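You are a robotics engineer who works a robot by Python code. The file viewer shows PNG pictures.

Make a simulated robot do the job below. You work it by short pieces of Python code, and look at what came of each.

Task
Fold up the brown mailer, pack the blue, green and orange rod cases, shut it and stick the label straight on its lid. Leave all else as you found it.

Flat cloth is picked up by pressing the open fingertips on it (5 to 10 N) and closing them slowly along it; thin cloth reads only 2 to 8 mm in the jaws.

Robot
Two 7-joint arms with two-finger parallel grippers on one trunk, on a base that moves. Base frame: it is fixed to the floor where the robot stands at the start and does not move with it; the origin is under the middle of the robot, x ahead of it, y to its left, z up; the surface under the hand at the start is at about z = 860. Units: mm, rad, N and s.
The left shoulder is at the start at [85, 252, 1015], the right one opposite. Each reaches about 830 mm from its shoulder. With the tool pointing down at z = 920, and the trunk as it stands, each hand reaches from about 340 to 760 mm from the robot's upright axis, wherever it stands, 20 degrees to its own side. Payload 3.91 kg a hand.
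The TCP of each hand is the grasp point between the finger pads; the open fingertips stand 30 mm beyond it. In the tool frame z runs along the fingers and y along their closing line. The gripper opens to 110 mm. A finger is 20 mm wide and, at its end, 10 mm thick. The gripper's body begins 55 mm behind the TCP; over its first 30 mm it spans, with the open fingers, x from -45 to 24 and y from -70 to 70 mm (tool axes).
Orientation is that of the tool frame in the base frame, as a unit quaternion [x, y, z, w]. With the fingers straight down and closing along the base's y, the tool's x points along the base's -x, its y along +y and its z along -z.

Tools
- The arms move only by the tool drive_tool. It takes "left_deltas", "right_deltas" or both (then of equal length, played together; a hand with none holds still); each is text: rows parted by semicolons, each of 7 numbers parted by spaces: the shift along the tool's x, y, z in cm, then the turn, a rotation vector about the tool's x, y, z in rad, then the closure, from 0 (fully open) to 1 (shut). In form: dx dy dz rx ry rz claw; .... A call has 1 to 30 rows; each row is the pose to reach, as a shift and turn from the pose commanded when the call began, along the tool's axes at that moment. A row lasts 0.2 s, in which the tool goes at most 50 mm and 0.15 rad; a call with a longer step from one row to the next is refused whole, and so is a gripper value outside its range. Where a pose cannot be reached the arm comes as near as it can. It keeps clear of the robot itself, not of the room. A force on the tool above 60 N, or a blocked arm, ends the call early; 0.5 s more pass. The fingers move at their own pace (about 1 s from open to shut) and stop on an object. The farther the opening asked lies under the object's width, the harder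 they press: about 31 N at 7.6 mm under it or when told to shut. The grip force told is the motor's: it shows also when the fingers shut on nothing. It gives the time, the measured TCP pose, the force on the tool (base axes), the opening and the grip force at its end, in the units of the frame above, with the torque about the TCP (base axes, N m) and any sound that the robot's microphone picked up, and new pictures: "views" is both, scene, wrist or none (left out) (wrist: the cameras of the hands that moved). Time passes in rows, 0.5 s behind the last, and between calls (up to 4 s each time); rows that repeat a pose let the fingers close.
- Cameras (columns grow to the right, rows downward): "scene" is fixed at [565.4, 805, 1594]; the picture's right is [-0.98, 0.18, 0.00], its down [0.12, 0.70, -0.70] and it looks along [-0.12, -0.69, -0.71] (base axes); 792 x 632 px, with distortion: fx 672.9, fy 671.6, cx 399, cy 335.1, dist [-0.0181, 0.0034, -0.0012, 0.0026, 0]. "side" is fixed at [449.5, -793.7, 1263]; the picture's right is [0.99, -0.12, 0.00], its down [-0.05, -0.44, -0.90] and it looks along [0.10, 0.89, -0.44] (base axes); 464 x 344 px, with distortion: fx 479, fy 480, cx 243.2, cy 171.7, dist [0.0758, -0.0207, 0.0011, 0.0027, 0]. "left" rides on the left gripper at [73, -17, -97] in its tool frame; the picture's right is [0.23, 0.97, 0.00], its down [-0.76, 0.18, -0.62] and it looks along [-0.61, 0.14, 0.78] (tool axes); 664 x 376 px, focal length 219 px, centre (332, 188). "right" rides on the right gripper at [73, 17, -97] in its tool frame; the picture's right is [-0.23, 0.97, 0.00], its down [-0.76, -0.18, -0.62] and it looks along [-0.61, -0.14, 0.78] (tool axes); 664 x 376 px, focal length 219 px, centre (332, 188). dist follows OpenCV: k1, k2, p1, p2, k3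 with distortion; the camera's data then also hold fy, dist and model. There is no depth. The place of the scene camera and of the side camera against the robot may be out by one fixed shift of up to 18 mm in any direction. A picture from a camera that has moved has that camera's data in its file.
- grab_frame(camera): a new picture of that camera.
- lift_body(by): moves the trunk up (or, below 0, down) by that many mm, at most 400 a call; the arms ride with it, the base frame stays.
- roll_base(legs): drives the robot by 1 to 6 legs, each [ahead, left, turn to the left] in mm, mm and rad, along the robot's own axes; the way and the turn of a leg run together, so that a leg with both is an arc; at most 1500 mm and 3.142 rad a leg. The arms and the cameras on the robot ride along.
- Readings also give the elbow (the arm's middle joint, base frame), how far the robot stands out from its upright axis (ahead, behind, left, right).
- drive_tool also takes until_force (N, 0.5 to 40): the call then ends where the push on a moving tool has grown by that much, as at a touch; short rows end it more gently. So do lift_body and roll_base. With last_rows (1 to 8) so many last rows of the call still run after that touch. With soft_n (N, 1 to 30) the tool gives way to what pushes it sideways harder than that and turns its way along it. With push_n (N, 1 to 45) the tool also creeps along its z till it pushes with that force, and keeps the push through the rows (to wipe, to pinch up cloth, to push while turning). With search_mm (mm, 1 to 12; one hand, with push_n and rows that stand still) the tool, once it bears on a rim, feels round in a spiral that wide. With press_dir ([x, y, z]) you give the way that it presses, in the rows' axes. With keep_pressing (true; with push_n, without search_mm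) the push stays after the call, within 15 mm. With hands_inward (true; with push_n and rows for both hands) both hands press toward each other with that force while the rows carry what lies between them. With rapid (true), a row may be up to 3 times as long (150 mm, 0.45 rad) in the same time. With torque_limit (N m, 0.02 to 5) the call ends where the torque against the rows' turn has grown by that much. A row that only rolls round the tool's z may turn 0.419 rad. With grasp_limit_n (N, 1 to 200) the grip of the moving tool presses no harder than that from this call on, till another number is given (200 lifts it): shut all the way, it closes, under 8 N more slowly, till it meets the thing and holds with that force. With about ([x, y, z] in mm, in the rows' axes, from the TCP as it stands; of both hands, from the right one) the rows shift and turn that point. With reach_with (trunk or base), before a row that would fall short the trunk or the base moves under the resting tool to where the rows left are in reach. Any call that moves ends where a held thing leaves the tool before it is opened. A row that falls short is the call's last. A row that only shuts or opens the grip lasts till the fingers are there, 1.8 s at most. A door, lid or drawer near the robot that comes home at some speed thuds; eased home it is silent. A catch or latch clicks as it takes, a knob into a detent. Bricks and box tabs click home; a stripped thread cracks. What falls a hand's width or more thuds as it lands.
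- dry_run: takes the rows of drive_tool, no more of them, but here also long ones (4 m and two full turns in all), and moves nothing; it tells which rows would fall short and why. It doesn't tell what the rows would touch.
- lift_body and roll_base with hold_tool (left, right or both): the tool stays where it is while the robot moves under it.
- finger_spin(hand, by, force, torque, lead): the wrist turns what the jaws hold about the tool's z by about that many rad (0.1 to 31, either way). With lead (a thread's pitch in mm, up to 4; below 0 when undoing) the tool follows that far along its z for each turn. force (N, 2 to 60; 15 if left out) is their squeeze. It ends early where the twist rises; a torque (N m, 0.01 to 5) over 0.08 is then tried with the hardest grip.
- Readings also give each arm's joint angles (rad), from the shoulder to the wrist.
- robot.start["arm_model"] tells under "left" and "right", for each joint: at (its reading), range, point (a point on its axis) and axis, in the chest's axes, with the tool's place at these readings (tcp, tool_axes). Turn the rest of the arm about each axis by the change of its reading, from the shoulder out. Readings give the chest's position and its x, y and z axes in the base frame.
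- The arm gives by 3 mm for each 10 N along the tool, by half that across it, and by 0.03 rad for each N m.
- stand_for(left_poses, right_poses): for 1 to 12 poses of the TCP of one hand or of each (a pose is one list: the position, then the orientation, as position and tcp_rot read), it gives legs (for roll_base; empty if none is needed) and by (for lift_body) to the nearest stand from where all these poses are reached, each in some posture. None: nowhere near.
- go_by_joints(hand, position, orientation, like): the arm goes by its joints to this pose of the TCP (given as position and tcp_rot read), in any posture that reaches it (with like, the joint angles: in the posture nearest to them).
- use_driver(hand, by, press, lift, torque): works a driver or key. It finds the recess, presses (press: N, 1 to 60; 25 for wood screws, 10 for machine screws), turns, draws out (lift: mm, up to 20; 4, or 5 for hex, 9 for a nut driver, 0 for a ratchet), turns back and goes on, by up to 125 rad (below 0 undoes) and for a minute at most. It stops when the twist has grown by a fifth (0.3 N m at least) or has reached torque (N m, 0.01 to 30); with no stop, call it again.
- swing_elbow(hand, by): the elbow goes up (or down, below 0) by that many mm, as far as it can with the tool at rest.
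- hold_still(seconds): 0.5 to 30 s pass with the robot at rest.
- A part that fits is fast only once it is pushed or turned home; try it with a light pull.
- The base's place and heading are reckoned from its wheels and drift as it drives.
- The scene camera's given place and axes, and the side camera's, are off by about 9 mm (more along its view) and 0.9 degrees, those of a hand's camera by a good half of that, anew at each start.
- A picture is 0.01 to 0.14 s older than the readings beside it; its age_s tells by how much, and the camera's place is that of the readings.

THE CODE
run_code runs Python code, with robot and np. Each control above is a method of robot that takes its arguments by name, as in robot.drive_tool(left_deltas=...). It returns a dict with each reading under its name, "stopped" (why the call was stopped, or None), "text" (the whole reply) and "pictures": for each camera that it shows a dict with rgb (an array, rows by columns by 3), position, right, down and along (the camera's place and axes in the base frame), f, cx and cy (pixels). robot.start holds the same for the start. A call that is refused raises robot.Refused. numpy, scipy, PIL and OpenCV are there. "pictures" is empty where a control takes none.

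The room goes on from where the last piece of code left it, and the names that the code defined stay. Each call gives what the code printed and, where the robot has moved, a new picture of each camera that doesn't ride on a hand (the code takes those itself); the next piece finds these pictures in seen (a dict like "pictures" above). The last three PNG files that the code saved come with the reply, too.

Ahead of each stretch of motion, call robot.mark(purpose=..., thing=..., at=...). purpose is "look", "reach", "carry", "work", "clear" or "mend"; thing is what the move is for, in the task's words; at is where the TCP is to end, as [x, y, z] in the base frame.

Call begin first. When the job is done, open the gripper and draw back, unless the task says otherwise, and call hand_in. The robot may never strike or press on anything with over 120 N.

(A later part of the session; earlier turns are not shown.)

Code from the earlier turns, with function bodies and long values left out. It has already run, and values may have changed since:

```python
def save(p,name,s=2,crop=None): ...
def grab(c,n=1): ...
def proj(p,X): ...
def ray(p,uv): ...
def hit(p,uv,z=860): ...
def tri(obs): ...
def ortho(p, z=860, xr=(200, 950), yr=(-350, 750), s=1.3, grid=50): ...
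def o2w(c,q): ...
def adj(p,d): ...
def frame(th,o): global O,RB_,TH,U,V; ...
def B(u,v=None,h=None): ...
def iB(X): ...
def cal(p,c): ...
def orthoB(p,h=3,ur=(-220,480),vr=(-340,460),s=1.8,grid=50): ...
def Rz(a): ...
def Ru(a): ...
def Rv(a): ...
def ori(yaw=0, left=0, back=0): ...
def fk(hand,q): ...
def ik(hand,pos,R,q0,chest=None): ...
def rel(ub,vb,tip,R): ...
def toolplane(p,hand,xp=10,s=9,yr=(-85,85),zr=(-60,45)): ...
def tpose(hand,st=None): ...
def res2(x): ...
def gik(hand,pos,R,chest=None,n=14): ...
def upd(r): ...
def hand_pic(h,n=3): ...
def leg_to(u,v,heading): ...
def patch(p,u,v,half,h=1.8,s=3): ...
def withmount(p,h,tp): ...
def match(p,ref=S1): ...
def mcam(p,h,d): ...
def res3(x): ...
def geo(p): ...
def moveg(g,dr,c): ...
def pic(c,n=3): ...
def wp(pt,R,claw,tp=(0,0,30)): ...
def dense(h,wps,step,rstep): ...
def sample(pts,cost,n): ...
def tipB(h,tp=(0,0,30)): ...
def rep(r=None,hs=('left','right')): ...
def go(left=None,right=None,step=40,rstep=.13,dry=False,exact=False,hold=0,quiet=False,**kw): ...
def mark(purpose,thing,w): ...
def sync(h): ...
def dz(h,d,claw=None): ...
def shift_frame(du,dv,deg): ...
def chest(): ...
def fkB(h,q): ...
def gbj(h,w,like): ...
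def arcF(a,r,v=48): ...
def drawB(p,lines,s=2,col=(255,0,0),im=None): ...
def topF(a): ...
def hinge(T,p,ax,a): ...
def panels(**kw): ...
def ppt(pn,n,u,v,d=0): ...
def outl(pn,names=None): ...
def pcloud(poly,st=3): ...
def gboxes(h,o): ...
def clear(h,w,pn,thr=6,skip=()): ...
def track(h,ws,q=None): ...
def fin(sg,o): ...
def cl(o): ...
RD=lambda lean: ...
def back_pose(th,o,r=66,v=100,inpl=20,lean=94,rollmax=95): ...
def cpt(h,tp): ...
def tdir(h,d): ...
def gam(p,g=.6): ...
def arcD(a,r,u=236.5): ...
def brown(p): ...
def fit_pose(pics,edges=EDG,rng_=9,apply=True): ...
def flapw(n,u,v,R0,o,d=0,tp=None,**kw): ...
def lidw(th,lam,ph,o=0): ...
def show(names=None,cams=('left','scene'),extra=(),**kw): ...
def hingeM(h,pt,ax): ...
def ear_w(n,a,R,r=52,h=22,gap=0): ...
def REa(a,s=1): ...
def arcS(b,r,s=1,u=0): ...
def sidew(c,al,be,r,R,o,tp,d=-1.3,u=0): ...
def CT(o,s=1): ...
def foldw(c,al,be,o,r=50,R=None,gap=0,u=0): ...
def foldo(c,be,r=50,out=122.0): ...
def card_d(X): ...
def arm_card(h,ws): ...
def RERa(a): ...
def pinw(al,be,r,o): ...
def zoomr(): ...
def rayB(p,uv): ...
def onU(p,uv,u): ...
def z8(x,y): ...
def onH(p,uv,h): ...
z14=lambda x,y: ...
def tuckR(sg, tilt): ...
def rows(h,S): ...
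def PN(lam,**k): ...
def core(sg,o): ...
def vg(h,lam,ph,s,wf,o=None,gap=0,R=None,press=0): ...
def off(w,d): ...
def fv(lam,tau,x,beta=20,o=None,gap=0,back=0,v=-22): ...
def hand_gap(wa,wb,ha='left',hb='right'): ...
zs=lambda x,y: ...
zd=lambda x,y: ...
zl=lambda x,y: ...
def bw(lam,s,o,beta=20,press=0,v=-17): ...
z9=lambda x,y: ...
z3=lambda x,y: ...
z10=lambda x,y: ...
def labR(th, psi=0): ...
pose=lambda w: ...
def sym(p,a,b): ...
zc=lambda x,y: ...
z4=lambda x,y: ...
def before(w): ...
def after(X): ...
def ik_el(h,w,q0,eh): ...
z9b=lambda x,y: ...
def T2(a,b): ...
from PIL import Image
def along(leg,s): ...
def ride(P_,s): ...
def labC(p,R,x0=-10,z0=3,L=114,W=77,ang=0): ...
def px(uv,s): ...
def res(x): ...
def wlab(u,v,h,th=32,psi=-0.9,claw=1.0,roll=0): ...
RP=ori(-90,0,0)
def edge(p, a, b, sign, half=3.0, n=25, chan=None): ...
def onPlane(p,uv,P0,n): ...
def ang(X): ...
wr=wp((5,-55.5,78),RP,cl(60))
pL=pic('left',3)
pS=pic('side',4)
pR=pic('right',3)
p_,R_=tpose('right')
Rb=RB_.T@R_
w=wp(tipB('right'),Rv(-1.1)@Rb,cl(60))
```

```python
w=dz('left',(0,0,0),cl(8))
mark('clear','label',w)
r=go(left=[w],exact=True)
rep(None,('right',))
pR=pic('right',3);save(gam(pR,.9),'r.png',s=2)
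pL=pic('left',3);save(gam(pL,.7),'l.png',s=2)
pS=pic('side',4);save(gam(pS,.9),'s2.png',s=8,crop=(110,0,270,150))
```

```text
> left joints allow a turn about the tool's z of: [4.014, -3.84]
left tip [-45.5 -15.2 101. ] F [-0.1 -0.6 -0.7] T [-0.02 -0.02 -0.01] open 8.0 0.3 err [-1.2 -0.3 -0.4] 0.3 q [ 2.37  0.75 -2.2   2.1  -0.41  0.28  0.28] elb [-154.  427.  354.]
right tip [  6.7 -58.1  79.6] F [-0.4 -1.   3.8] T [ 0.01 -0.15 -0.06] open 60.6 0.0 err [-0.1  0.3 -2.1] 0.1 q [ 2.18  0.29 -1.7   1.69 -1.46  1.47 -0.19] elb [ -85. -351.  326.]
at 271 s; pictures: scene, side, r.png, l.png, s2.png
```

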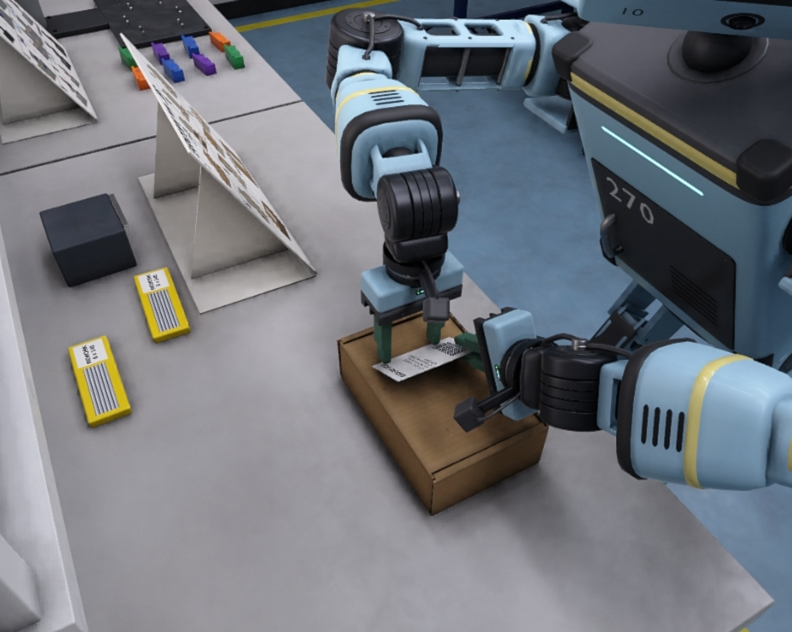

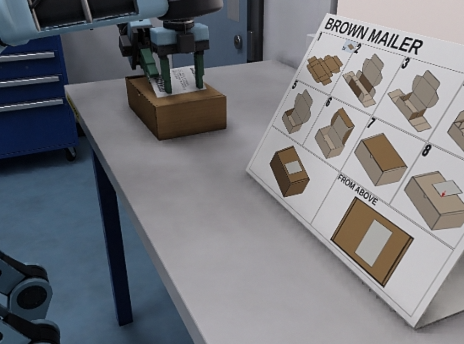

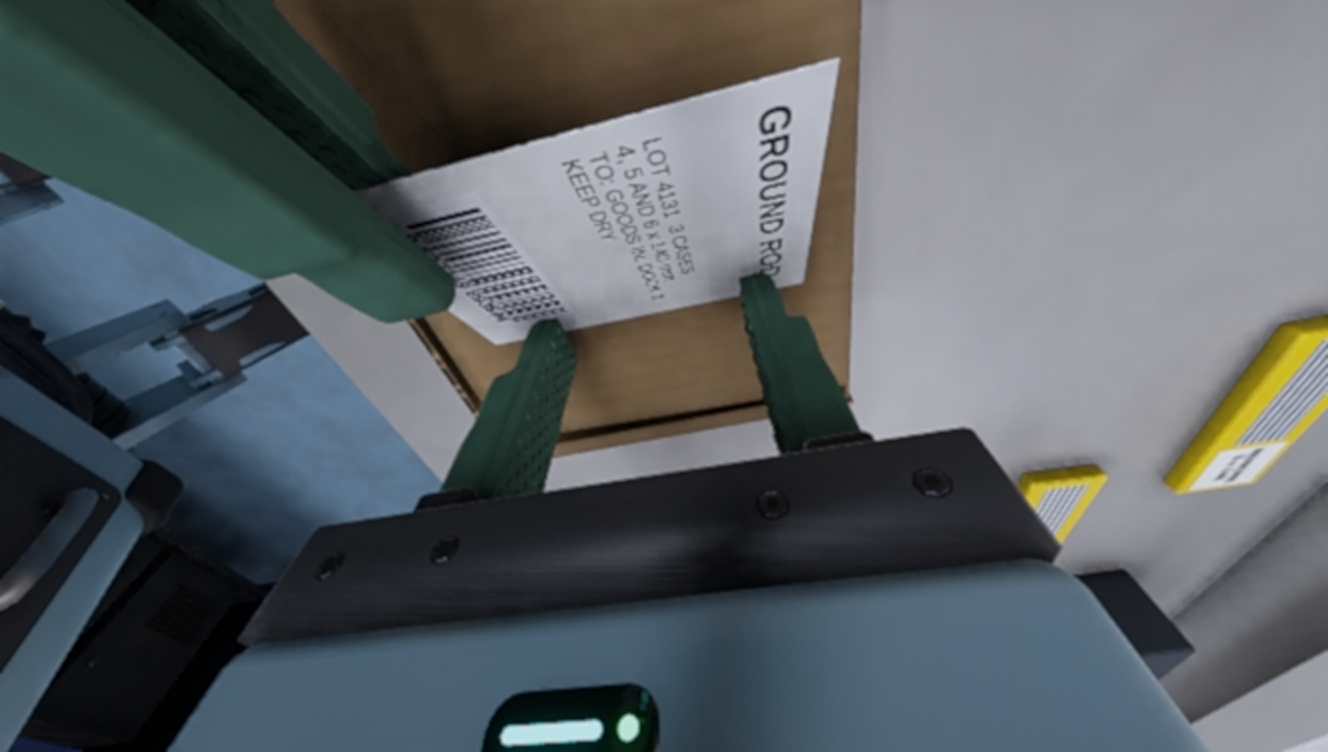

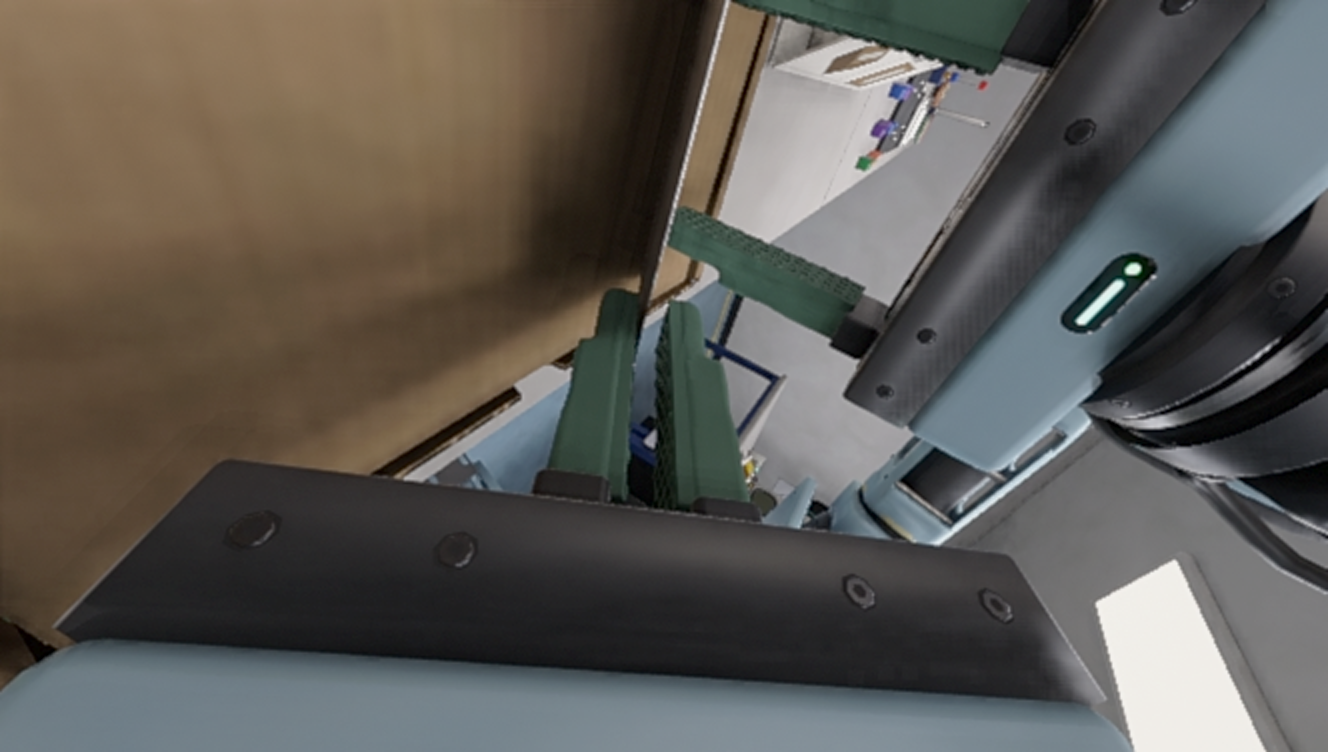

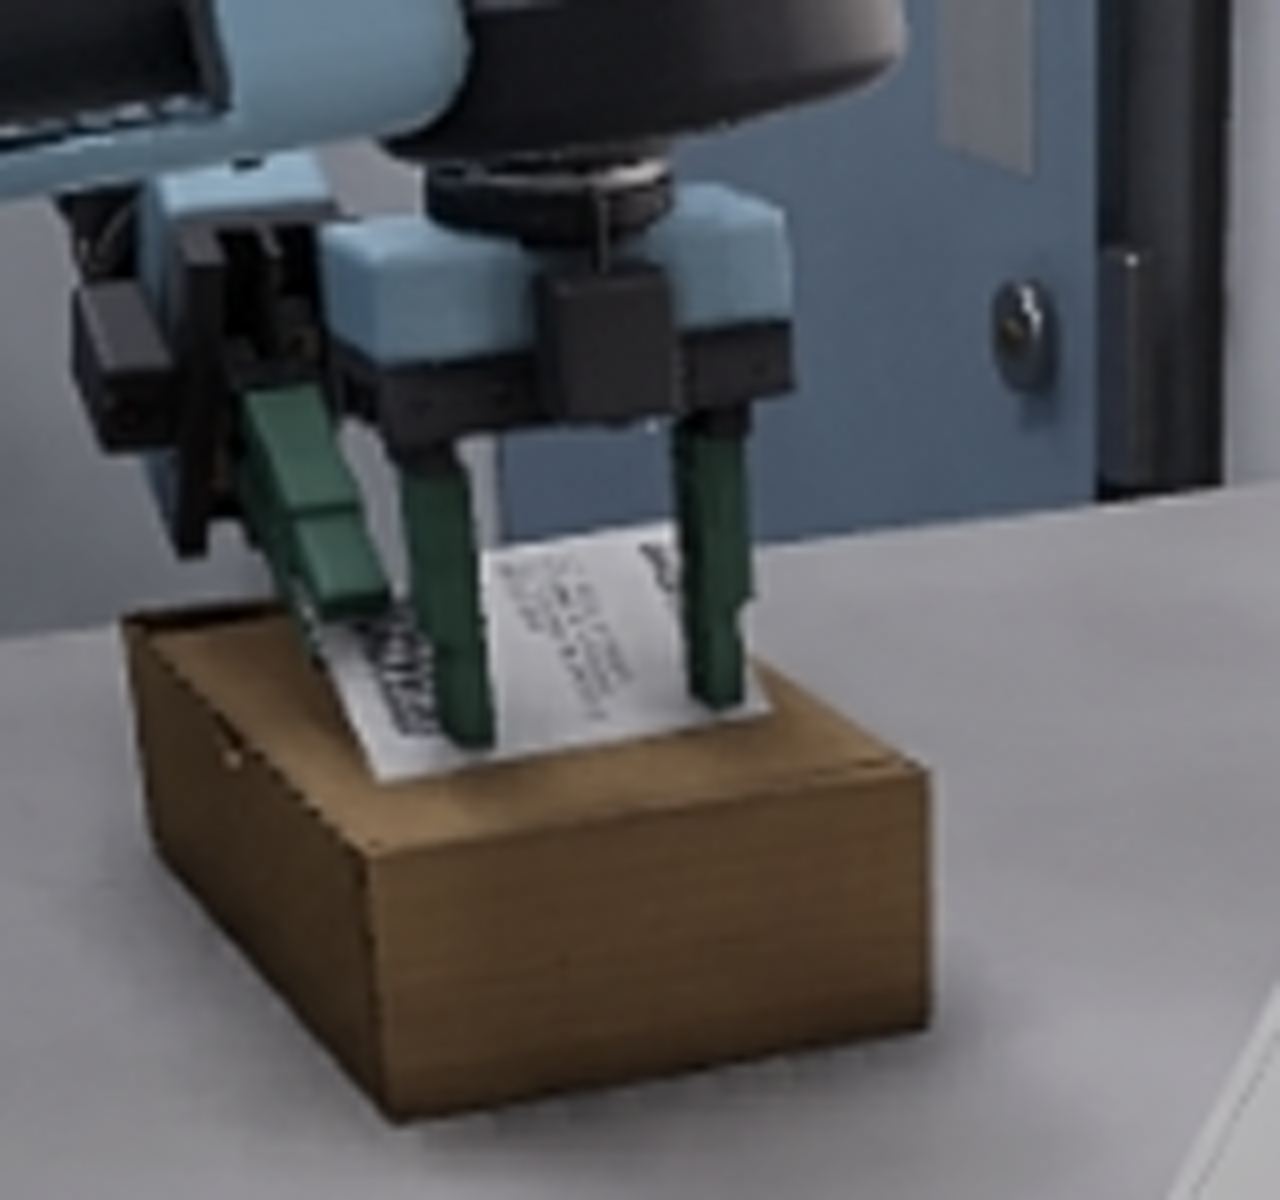

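```python
p_,R_=tpose('right');Rb=RB_.T@R_
sync('right')
w=wp(tipB('right')+[0,0,-0.5],Rv(-1.6)@Rb,cl(60))
mark('work','label',w)
r=go(right=[w]*3,exact=True,push_n=5,keep_pressing=True)
rep(None,('left',))
```

```text
> right joints allow a turn about the tool's z of: [3.142, -2.793]
right tip [  6.8 -58.1  80.5] F [ 0.4 -0.9  4.7] T [0.   0.13 0.  ] open 60.6 0.0 err [0. 0. 0.] 0.0 q [ 2.18  0.29 -1.7   1.71 -1.48  1.46 -0.17] elb [ -86. -354.  329.]
left tip [-45.4 -15.  100.8] F [ 0.4  0.8 -1. ] T [ 0.02 -0.02  0.  ] open 8.0 0.7 err [-1.1 -0.1 -0.6] 0.3 q [ 2.37  0.75 -2.2   2.1  -0.41  0.28  0.28] elb [-153.  429.  354.]
at 272 s; pictures: scene, side
```

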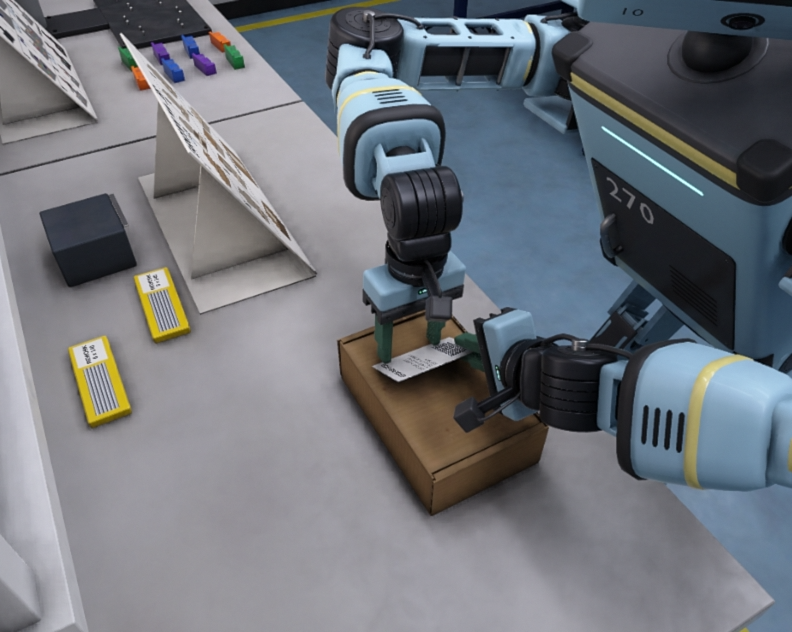

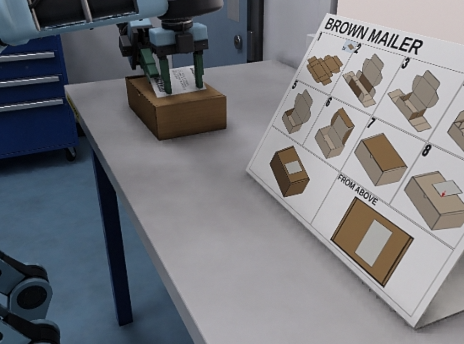

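```python
ws=[dz('left',(0,d,0),cl(8)) for d in (3,7,11,15,19,23,27,31,35,40,46,54)]
mark('clear','label',ws[-1])
r=go(left=ws,exact=True)
rep(None,('right',))
pR=pic('right',3);save(gam(pR,.9),'r.png',s=2)
pL=pic('left',3);save(gam(pL,.7),'l.png',s=2)
pC=pic('scene',4);save(gam(pC,.9),'c.png',s=5,crop=(320,280,570,520))
```

```text
> left joints allow a turn about the tool's z of: [3.84, -3.491]
left tip [-45.   38.9 102.5] F [-0.1  0.1 -0.3] T [0.   0.   0.01] open 7.9 0.1 err [-0.7 -0.3  1.1] 0.3 q [ 2.38  0.92 -2.22  2.12 -0.44  0.41  0.23] elb [-190.  471.  342.]
right tip [  6.7 -58.5  74.3] F [-0.1  0.1  5.3] T [0.02 0.25 0.03] open 60.6 0.0 err [-0.1 -0.4 -6.2] 0.0 q [ 2.17  0.29 -1.71  1.71 -1.49  1.45 -0.17] elb [ -86. -354.  328.]
at 275 s; pictures: scene, side, r.png, l.png, c.png
```

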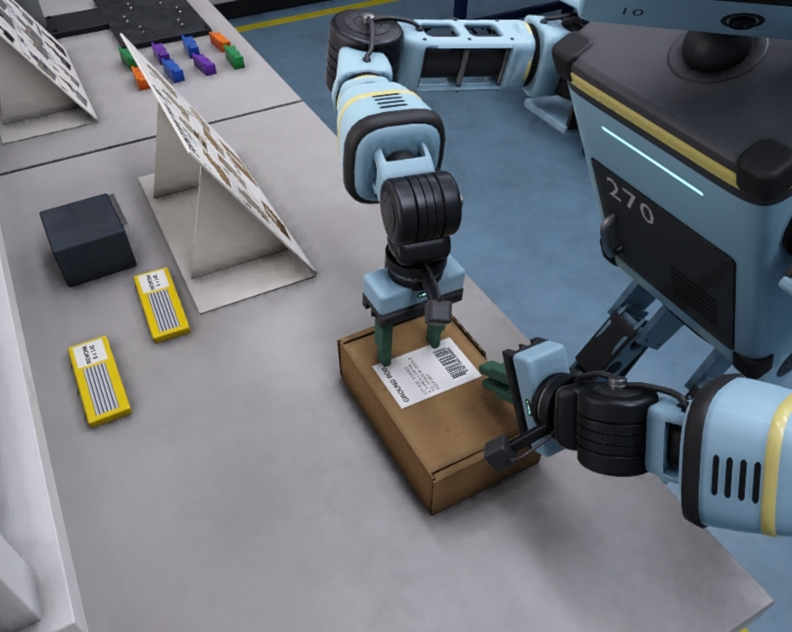

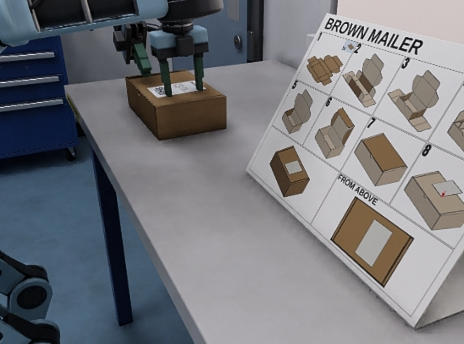

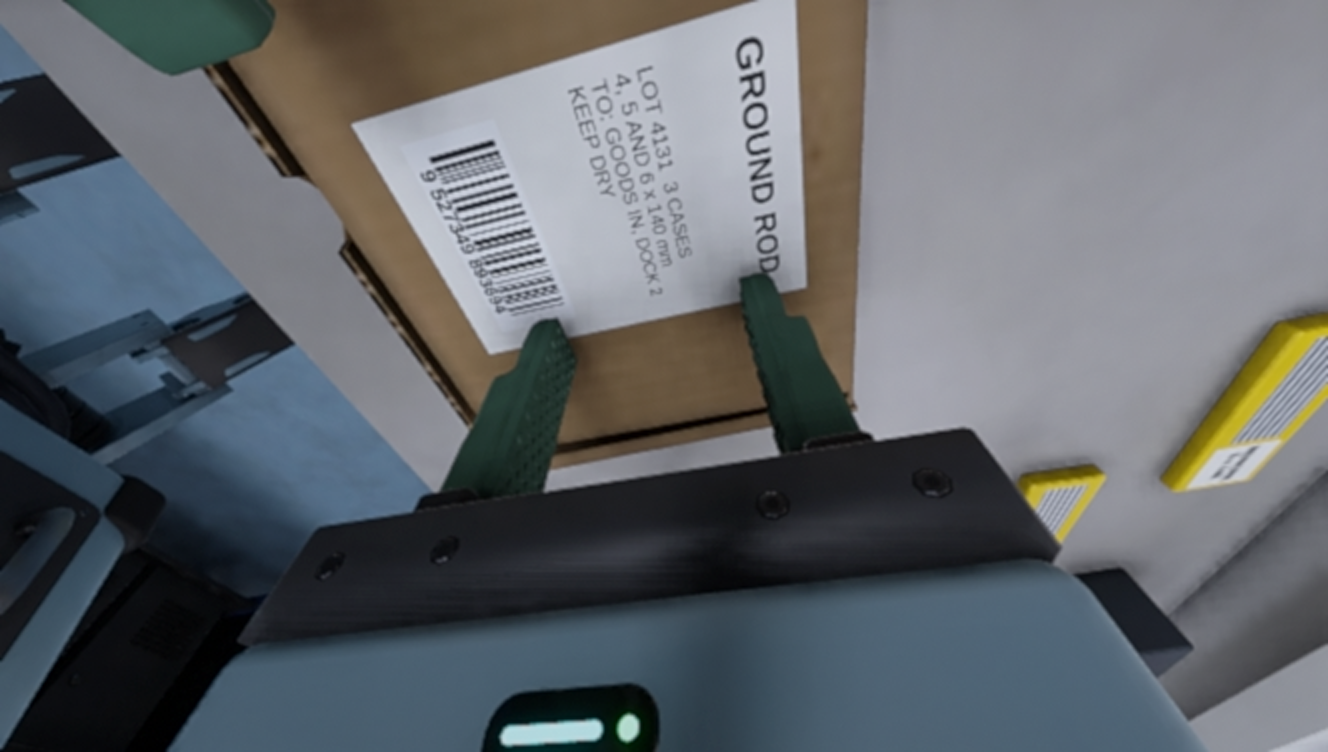

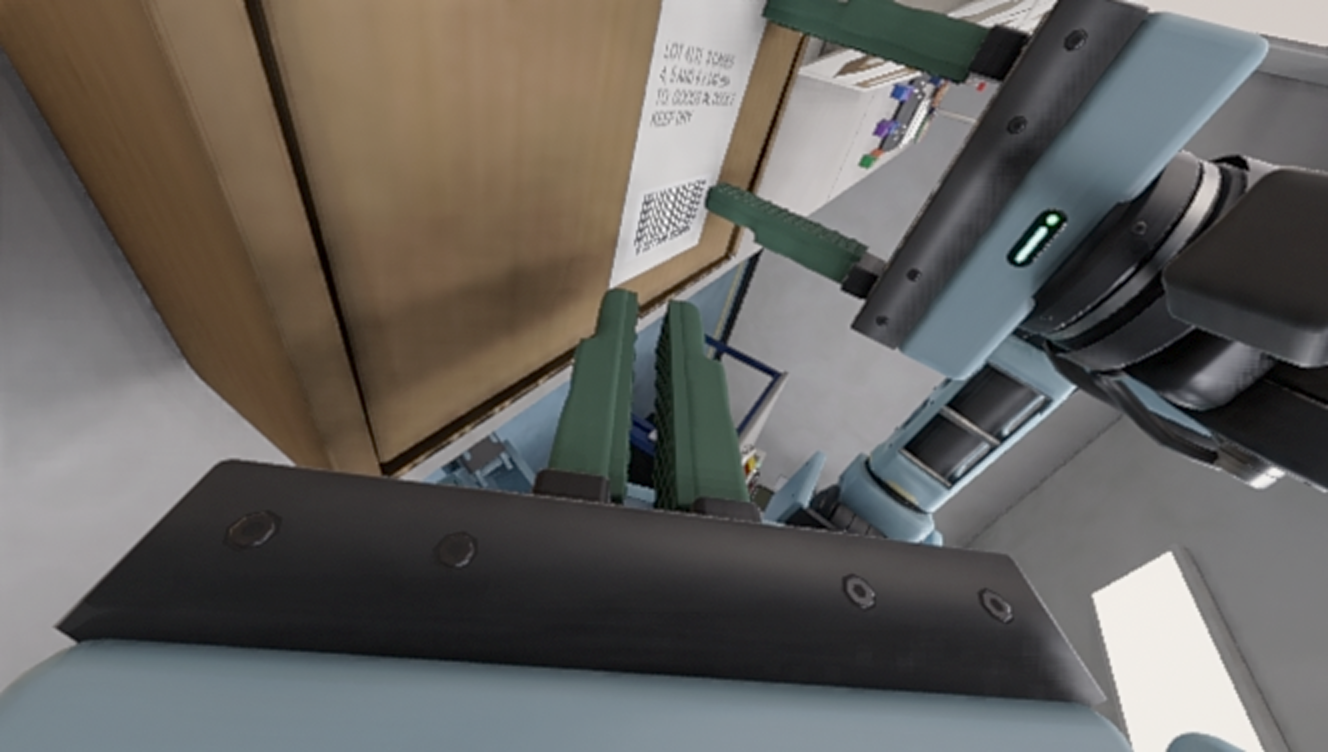

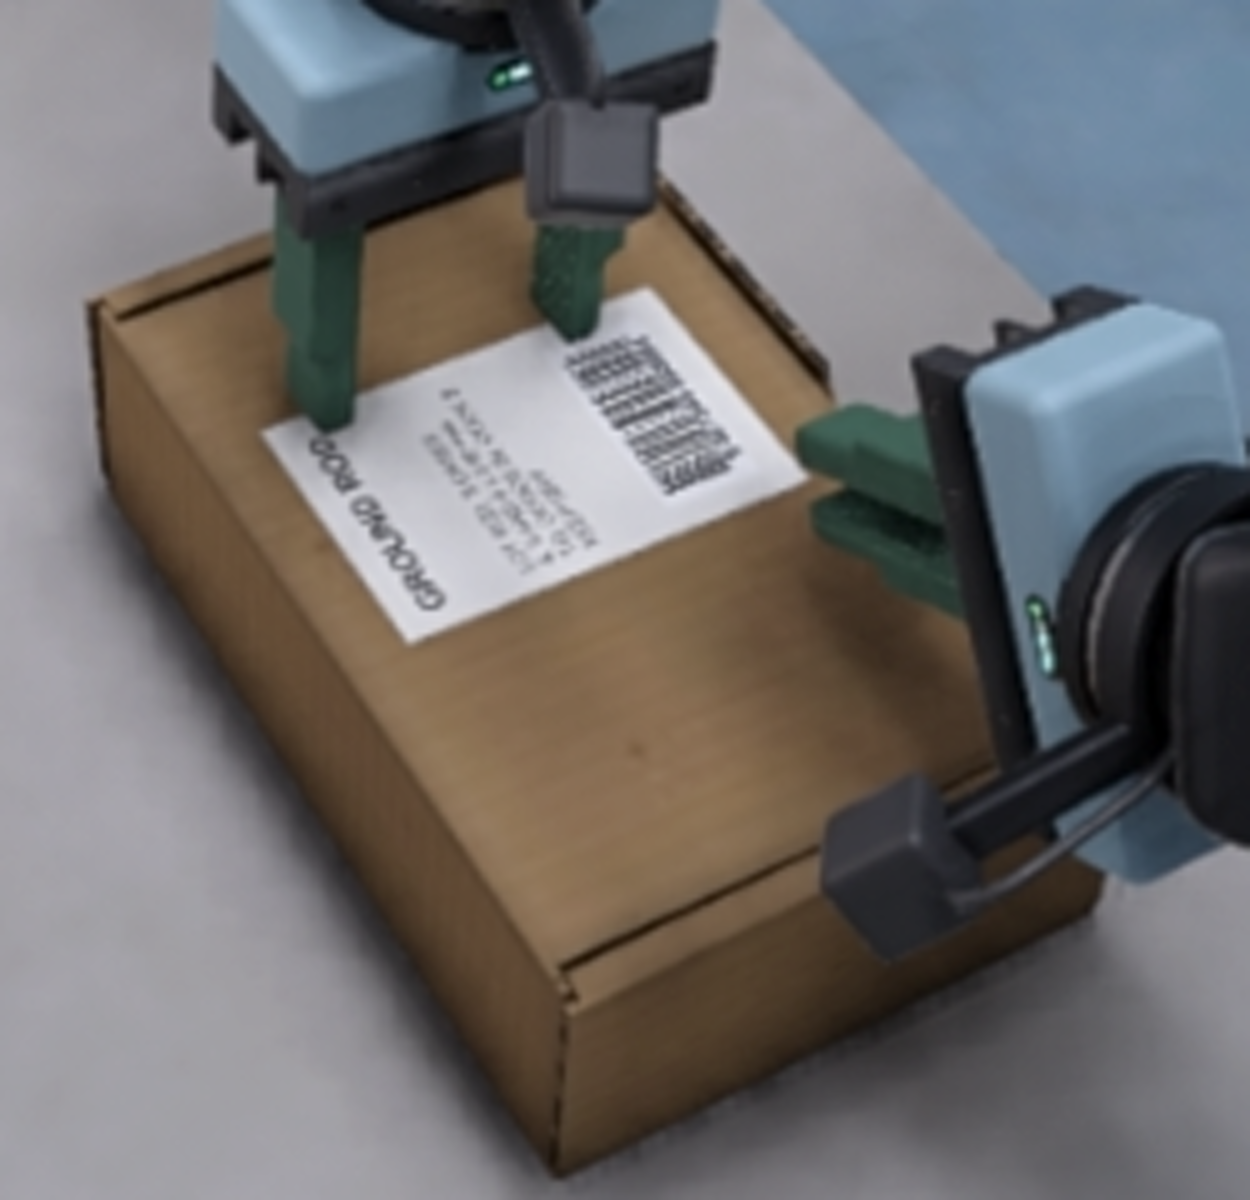

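```python
pR=pic('right',6)
nl=Rv(-1.6)@np.array([0,0,1.]);P0=np.array([6.7,-58,74.3])
def onLid(p,q):return onPlane(p,q,P0,nl)
e=edge(pR,px((370,121),2),px((720,13),2),1,chan=(0,0,1));print('label left',ang([onLid(pR,q) for q in e]))
e=edge(pR,px((580,334),2),px((735,303),2),-1,chan=(0,0,1));print('label right',ang([onLid(pR,q) for q in e]))
e=edge(pR,px((797,10),2),px((805,280),2),1,chan=(0,0,1));print('label back',ang([onLid(pR,q) for q in e]))
e=edge(pR,px((360,137),2),px((484,345),2),-1,chan=(0,0,1));print('label front',ang([onLid(pR,q) for q in e]))
e=edge(pR,px((867,10),2),px((853,380),2),-1,chan=(0,0,1));print('box back',ang([onLid(pR,q) for q in e]))
e=edge(pR,px((570,463),2),px((760,425),2),1,chan=(0,0,1));print('box right',ang([onH(pR,q,76) for q in e]))
Image.fromarray(orthoB(pC,74,(-110,110),(-150,150),4,50)).save('o.png')
print((RB_.T@tpose('right')[1]).round(3))
```

```text
label left (np.float64(-0.04), array([-1.5, 17.1]))
label right (np.float64(-0.15), array([  8.5, -58. ]))
label back (np.float64(-0.06), array([ 58.8, -17.4]))
label front (np.float64(-0.02), array([-53.8, -16.7]))
box back (np.float64(-0.0), array([ 74.7, -37.3]))
box right (np.float64(0.11), array([  -3.5, -119.3]))
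[[ 0.002  0.999  0.044]
 [ 1.    -0.002 -0.003]
 [-0.003  0.044 -0.999]]
at 275 s; pictures: o.png
```

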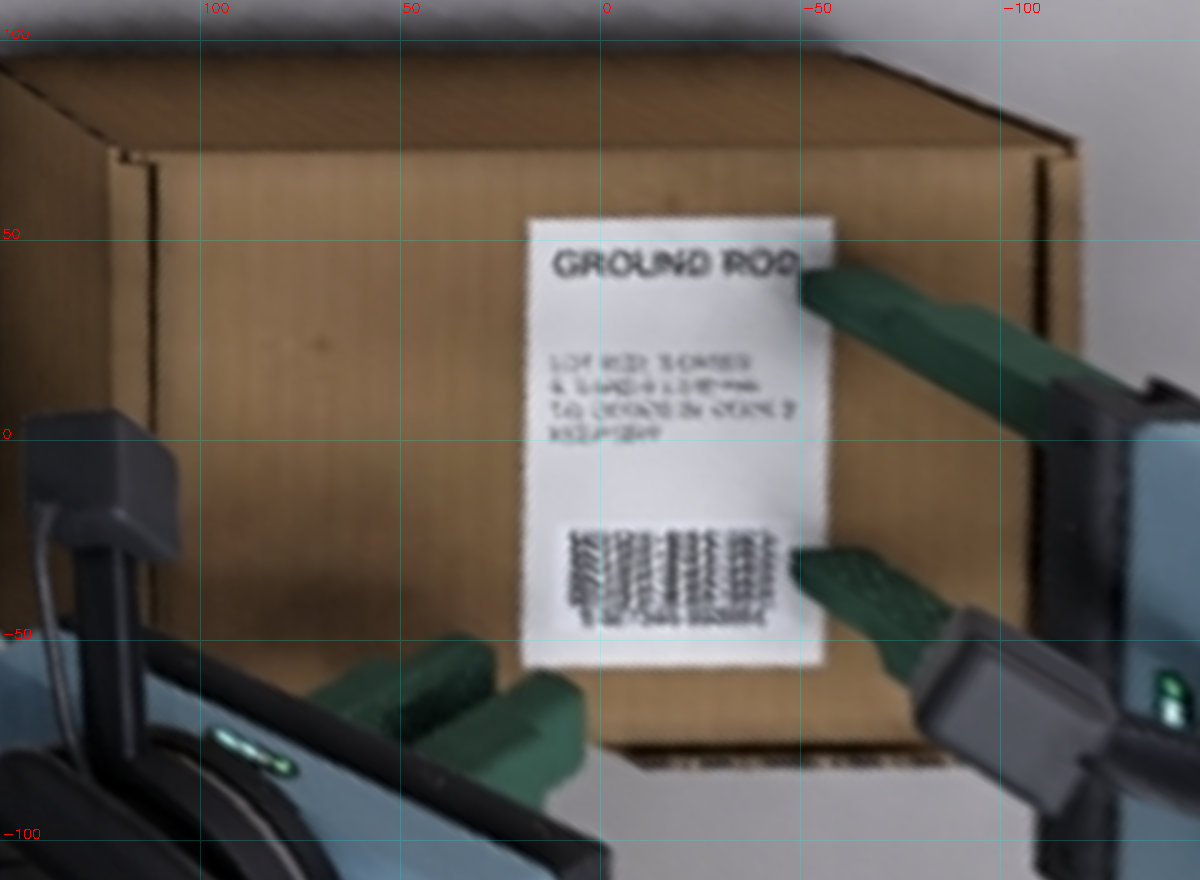

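```python
sync('right');RP=ori(-90,0,1.1)
w=wp(tipB('right')+[0,0,-0.6],RP,cl(60))
mark('work','label',w)
r=go(right=[w]*4,exact=True,push_n=12)
pR=pic('right',2);save(gam(pR,.9),'r.png',s=2)
```

```text
> right joints allow a turn about the tool's z of: [3.142, -2.793]
right tip [  6.7 -58.4  73.8] F [-1.2 -1.9 12.8] T [ 0.   -0.02  0.04] open 60.6 0.0 err [0. 0. 0.] 0.0 q [ 2.16  0.29 -1.7   1.7  -1.48  1.46 -0.18] elb [ -86. -349.  322.]
at 276 s; pictures: scene, side, r.png
```

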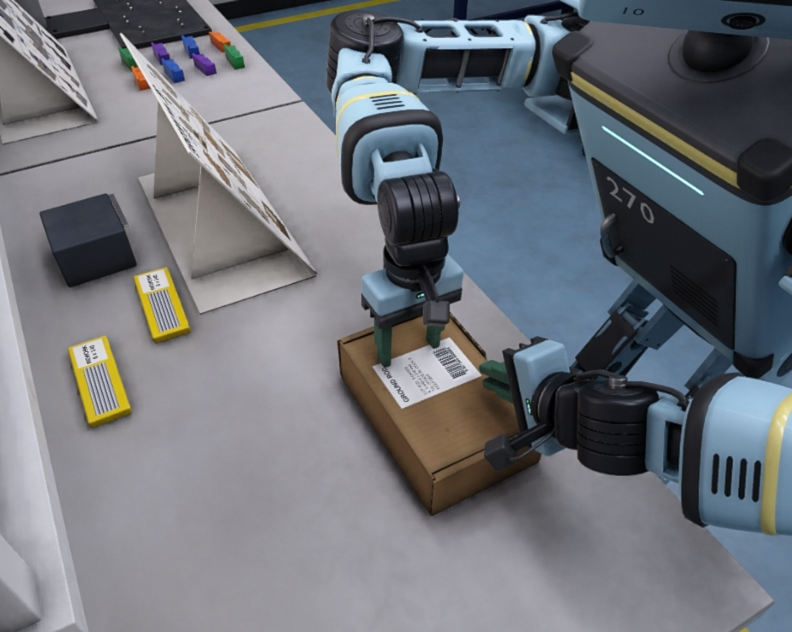

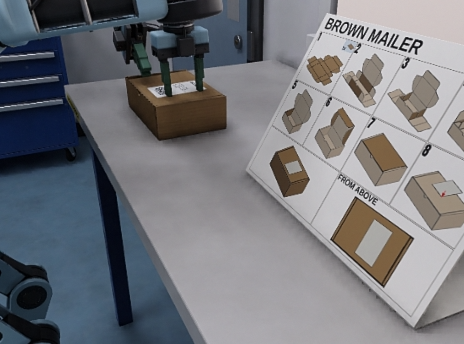

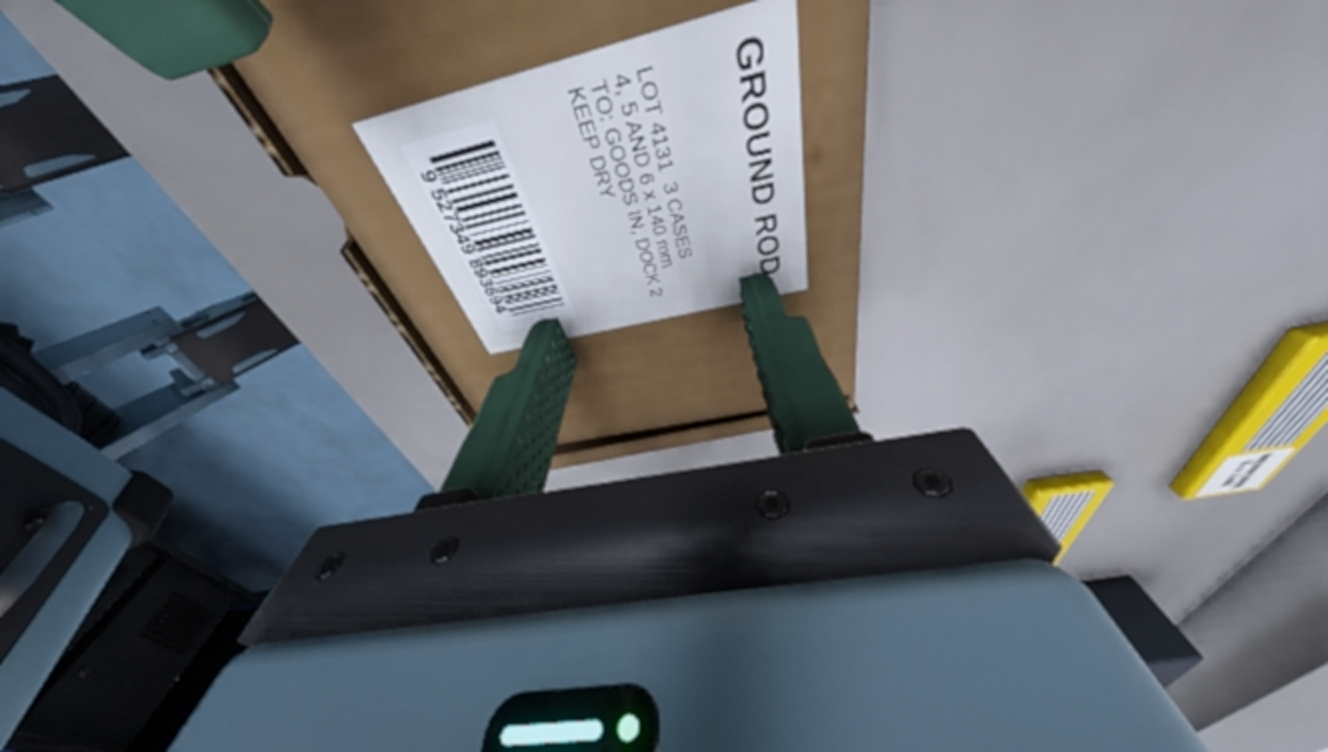

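```python
t=tipB('right')
WRs=[wp(t+[0,0,10],RP,cl(60)),wp(t+[0,2,19],RP,cl(56)),wp(t+[-1,12,22],RP,cl(44)),wp(t+[-3,26,22],RP,cl(32)),wp((3,-21,t[2]+18),RP,cl(20)),wp((3,-20,t[2]+13),RP,cl(14)),wp((3,-20,t[2]+10),RP,cl(14))]
wpark=wp((-70,175,185),labR(45,0),cl(100))
WLs=sample(*dense('left',[wp((-50,85,128),labR(35,0),cl(35)),wpark],30,.1),len(WRs))
print([hand_gap(a_,b_) for a_,b_ in zip(WLs,WRs)],[clear('left',a_,panels(),8) for a_ in WLs])
mark('reach','label',WRs[-1])
r=go(left=WLs,right=WRs,exact=True)
sync('right')
w=wp((*tipB('right')[:2],75.5),RP,cl(14))
mark('work','label',w)
r=go(right=[w]*6,exact=True,push_n=12)
pR=pic('right',2);save(gam(pR,.9),'r.png',s=2)
```

```text
[63, 77, 75, 68, 65, 74, 85] [[], [], [], [], [], [], []]
  > left joints allow a turn about the tool's z of: [3.665, -2.443]
  > right joints allow a turn about the tool's z of: [3.142, -2.793]
left tip [-72.5 175.3 184.9] F [ 0.5  0.1 -1. ] T [ 0.02  0.02 -0.01] open 99.9 0.1 err [-2.5  0.4 -0.1] 0.4 q [ 2.59  1.31 -2.03  2.15 -0.8   1.03  0.65] elb [-304.  535.  332.]
right tip [  3.  -19.1  78.2] F [-0.6 -0.7 -0.6] T [-0.03  0.    0.05] open 14.2 0.0 err [ 0.3  0.9 -5.6] 0.5 q [ 2.15  0.18 -1.69  1.6  -1.46  1.47 -0.17] elb [ -80. -317.  326.]
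  > right joints allow a turn about the tool's z of: [3.142, -2.793]
right tip [  5.1 -19.2  74.4] F [ 0.7 -2.5  9.6] T [-0.05 -0.1  -0.06] open 13.7 0.1 err [0. 0. 0.] 0.0 q [ 2.15  0.18 -1.7   1.61 -1.48  1.46 -0.17] elb [ -81. -317.  322.]
at 279 s; pictures: scene, side, r.png
```

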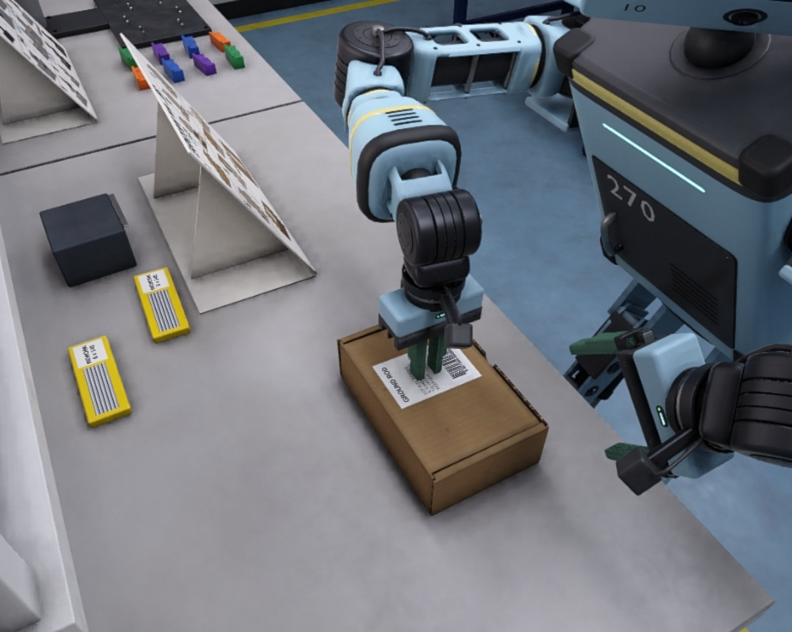

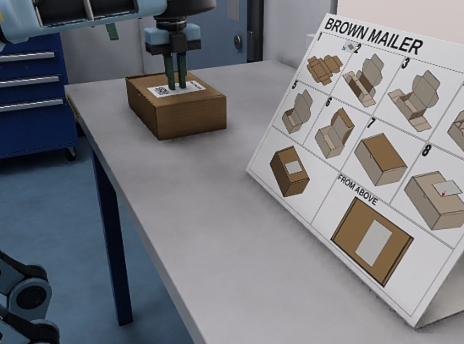

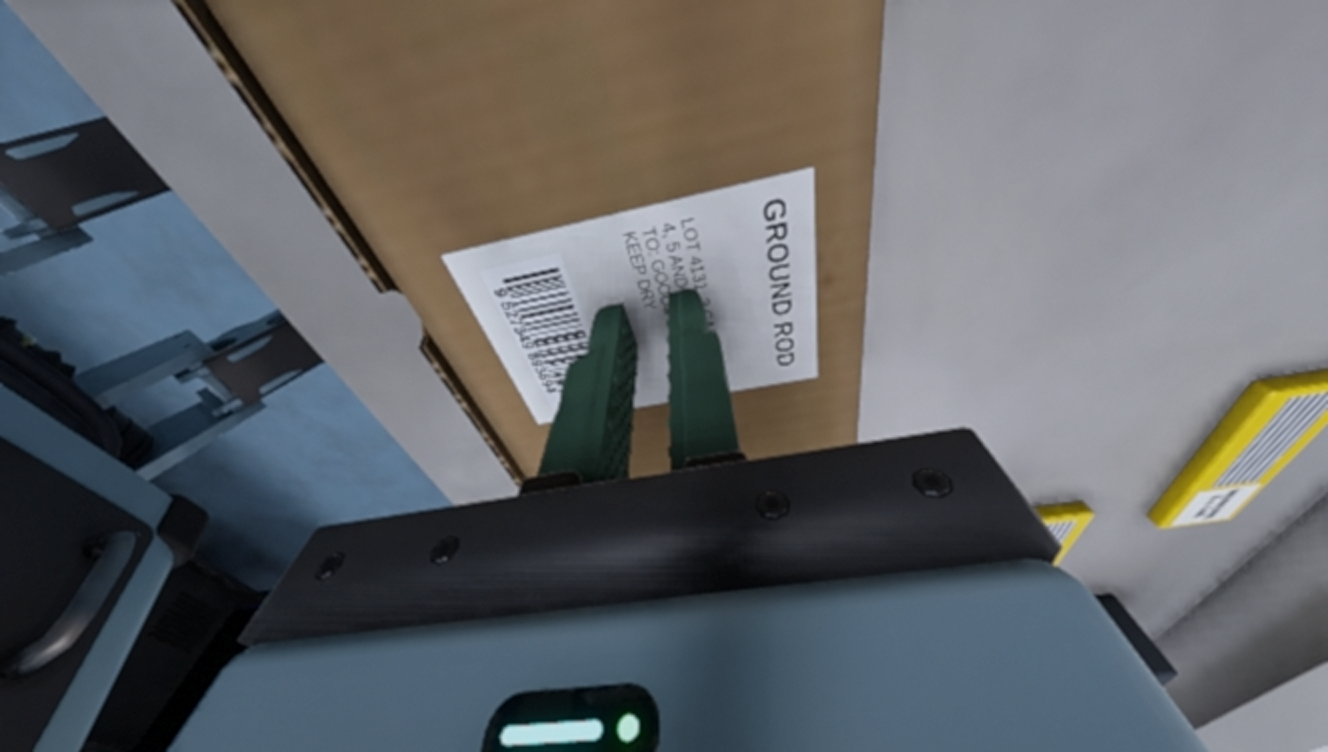

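```python
t=tipB('right')
WRs=[wp(t+[0,0,10],RP,cl(14)),wp(t+[0,1,18],RP,cl(22)),wp(t+[-1,7,20],RP,cl(40)),wp(t+[-2,15,20],RP,cl(58)),wp((2,3,t[2]+17),RP,cl(74)),wp((2,3,t[2]+12),RP,cl(76)),wp((2,3,t[2]+9),RP,cl(76))]
mark('reach','label',WRs[-1])
r=go(right=WRs,exact=True)
sync('right')
w=wp((*tipB('right')[:2],75.0),RP,cl(76))
mark('work','label',w)
r=go(right=[w]*6,exact=True,push_n=12)
pR=pic('right',2);save(gam(pR,.9),'r.png',s=2)
t=tipB('right')
WR=[wp(t+[0,0,25],RP,cl(76)),wp((-25,-50,170),ori(-90,0,3),cl(95)),wp((-95,-150,215),ori(-90,0,4),cl(105))]
print(arm_card('right',WR))
mark('clear','label',WR[-1])
r=go(right=WR,step=28)
pC=pic('scene',6);pS=pic('side',6);pR=pic('right',3)
save(gam(pC,.9),'c.png',s=5,crop=(320,280,570,520));save(gam(pS,.9),'s2.png',s=8,crop=(110,30,270,150))
```

```text
> right joints allow a turn about the tool's z of: [3.142, -2.793]
right tip [ 0.3  2.2 77. ] F [ 0.6  0.1 -0.5] T [ 0.01 -0.   -0.03] open 76.1 0.1 err [-1.5 -0.9 -6.4] 0.3 q [ 2.14  0.12 -1.68  1.56 -1.46  1.47 -0.15] elb [ -80. -294.  322.]
  > right joints allow a turn about the tool's z of: [3.142, -2.793]
right tip [-0.5  2.6 73.8] F [ 0.9 -1.6 11.3] T [-0.08 -0.2   0.  ] open 75.9 0.0 err [0. 0. 0.] 0.0 q [ 2.14  0.12 -1.69  1.57 -1.48  1.46 -0.14] elb [ -77. -298.  320.]
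[(321, 177, 0), (313, 195, 0), (316, 222, 0)]
  > right joints allow a turn about the tool's z of: [3.142, -2.967]
right tip [ -93.1 -149.8  210. ] F [ 0.3 -0.6 -0.1] T [-0.01  0.   -0.01] open 104.7 0.0 err [ 2.2  0.  -5. ] 0.7 q [ 2.39  0.62 -1.48  2.14 -1.22  1.66 -0.03] elb [-146. -454.  389.]
at 284 s; pictures: scene, side, r.png, c.png, s2.png
```

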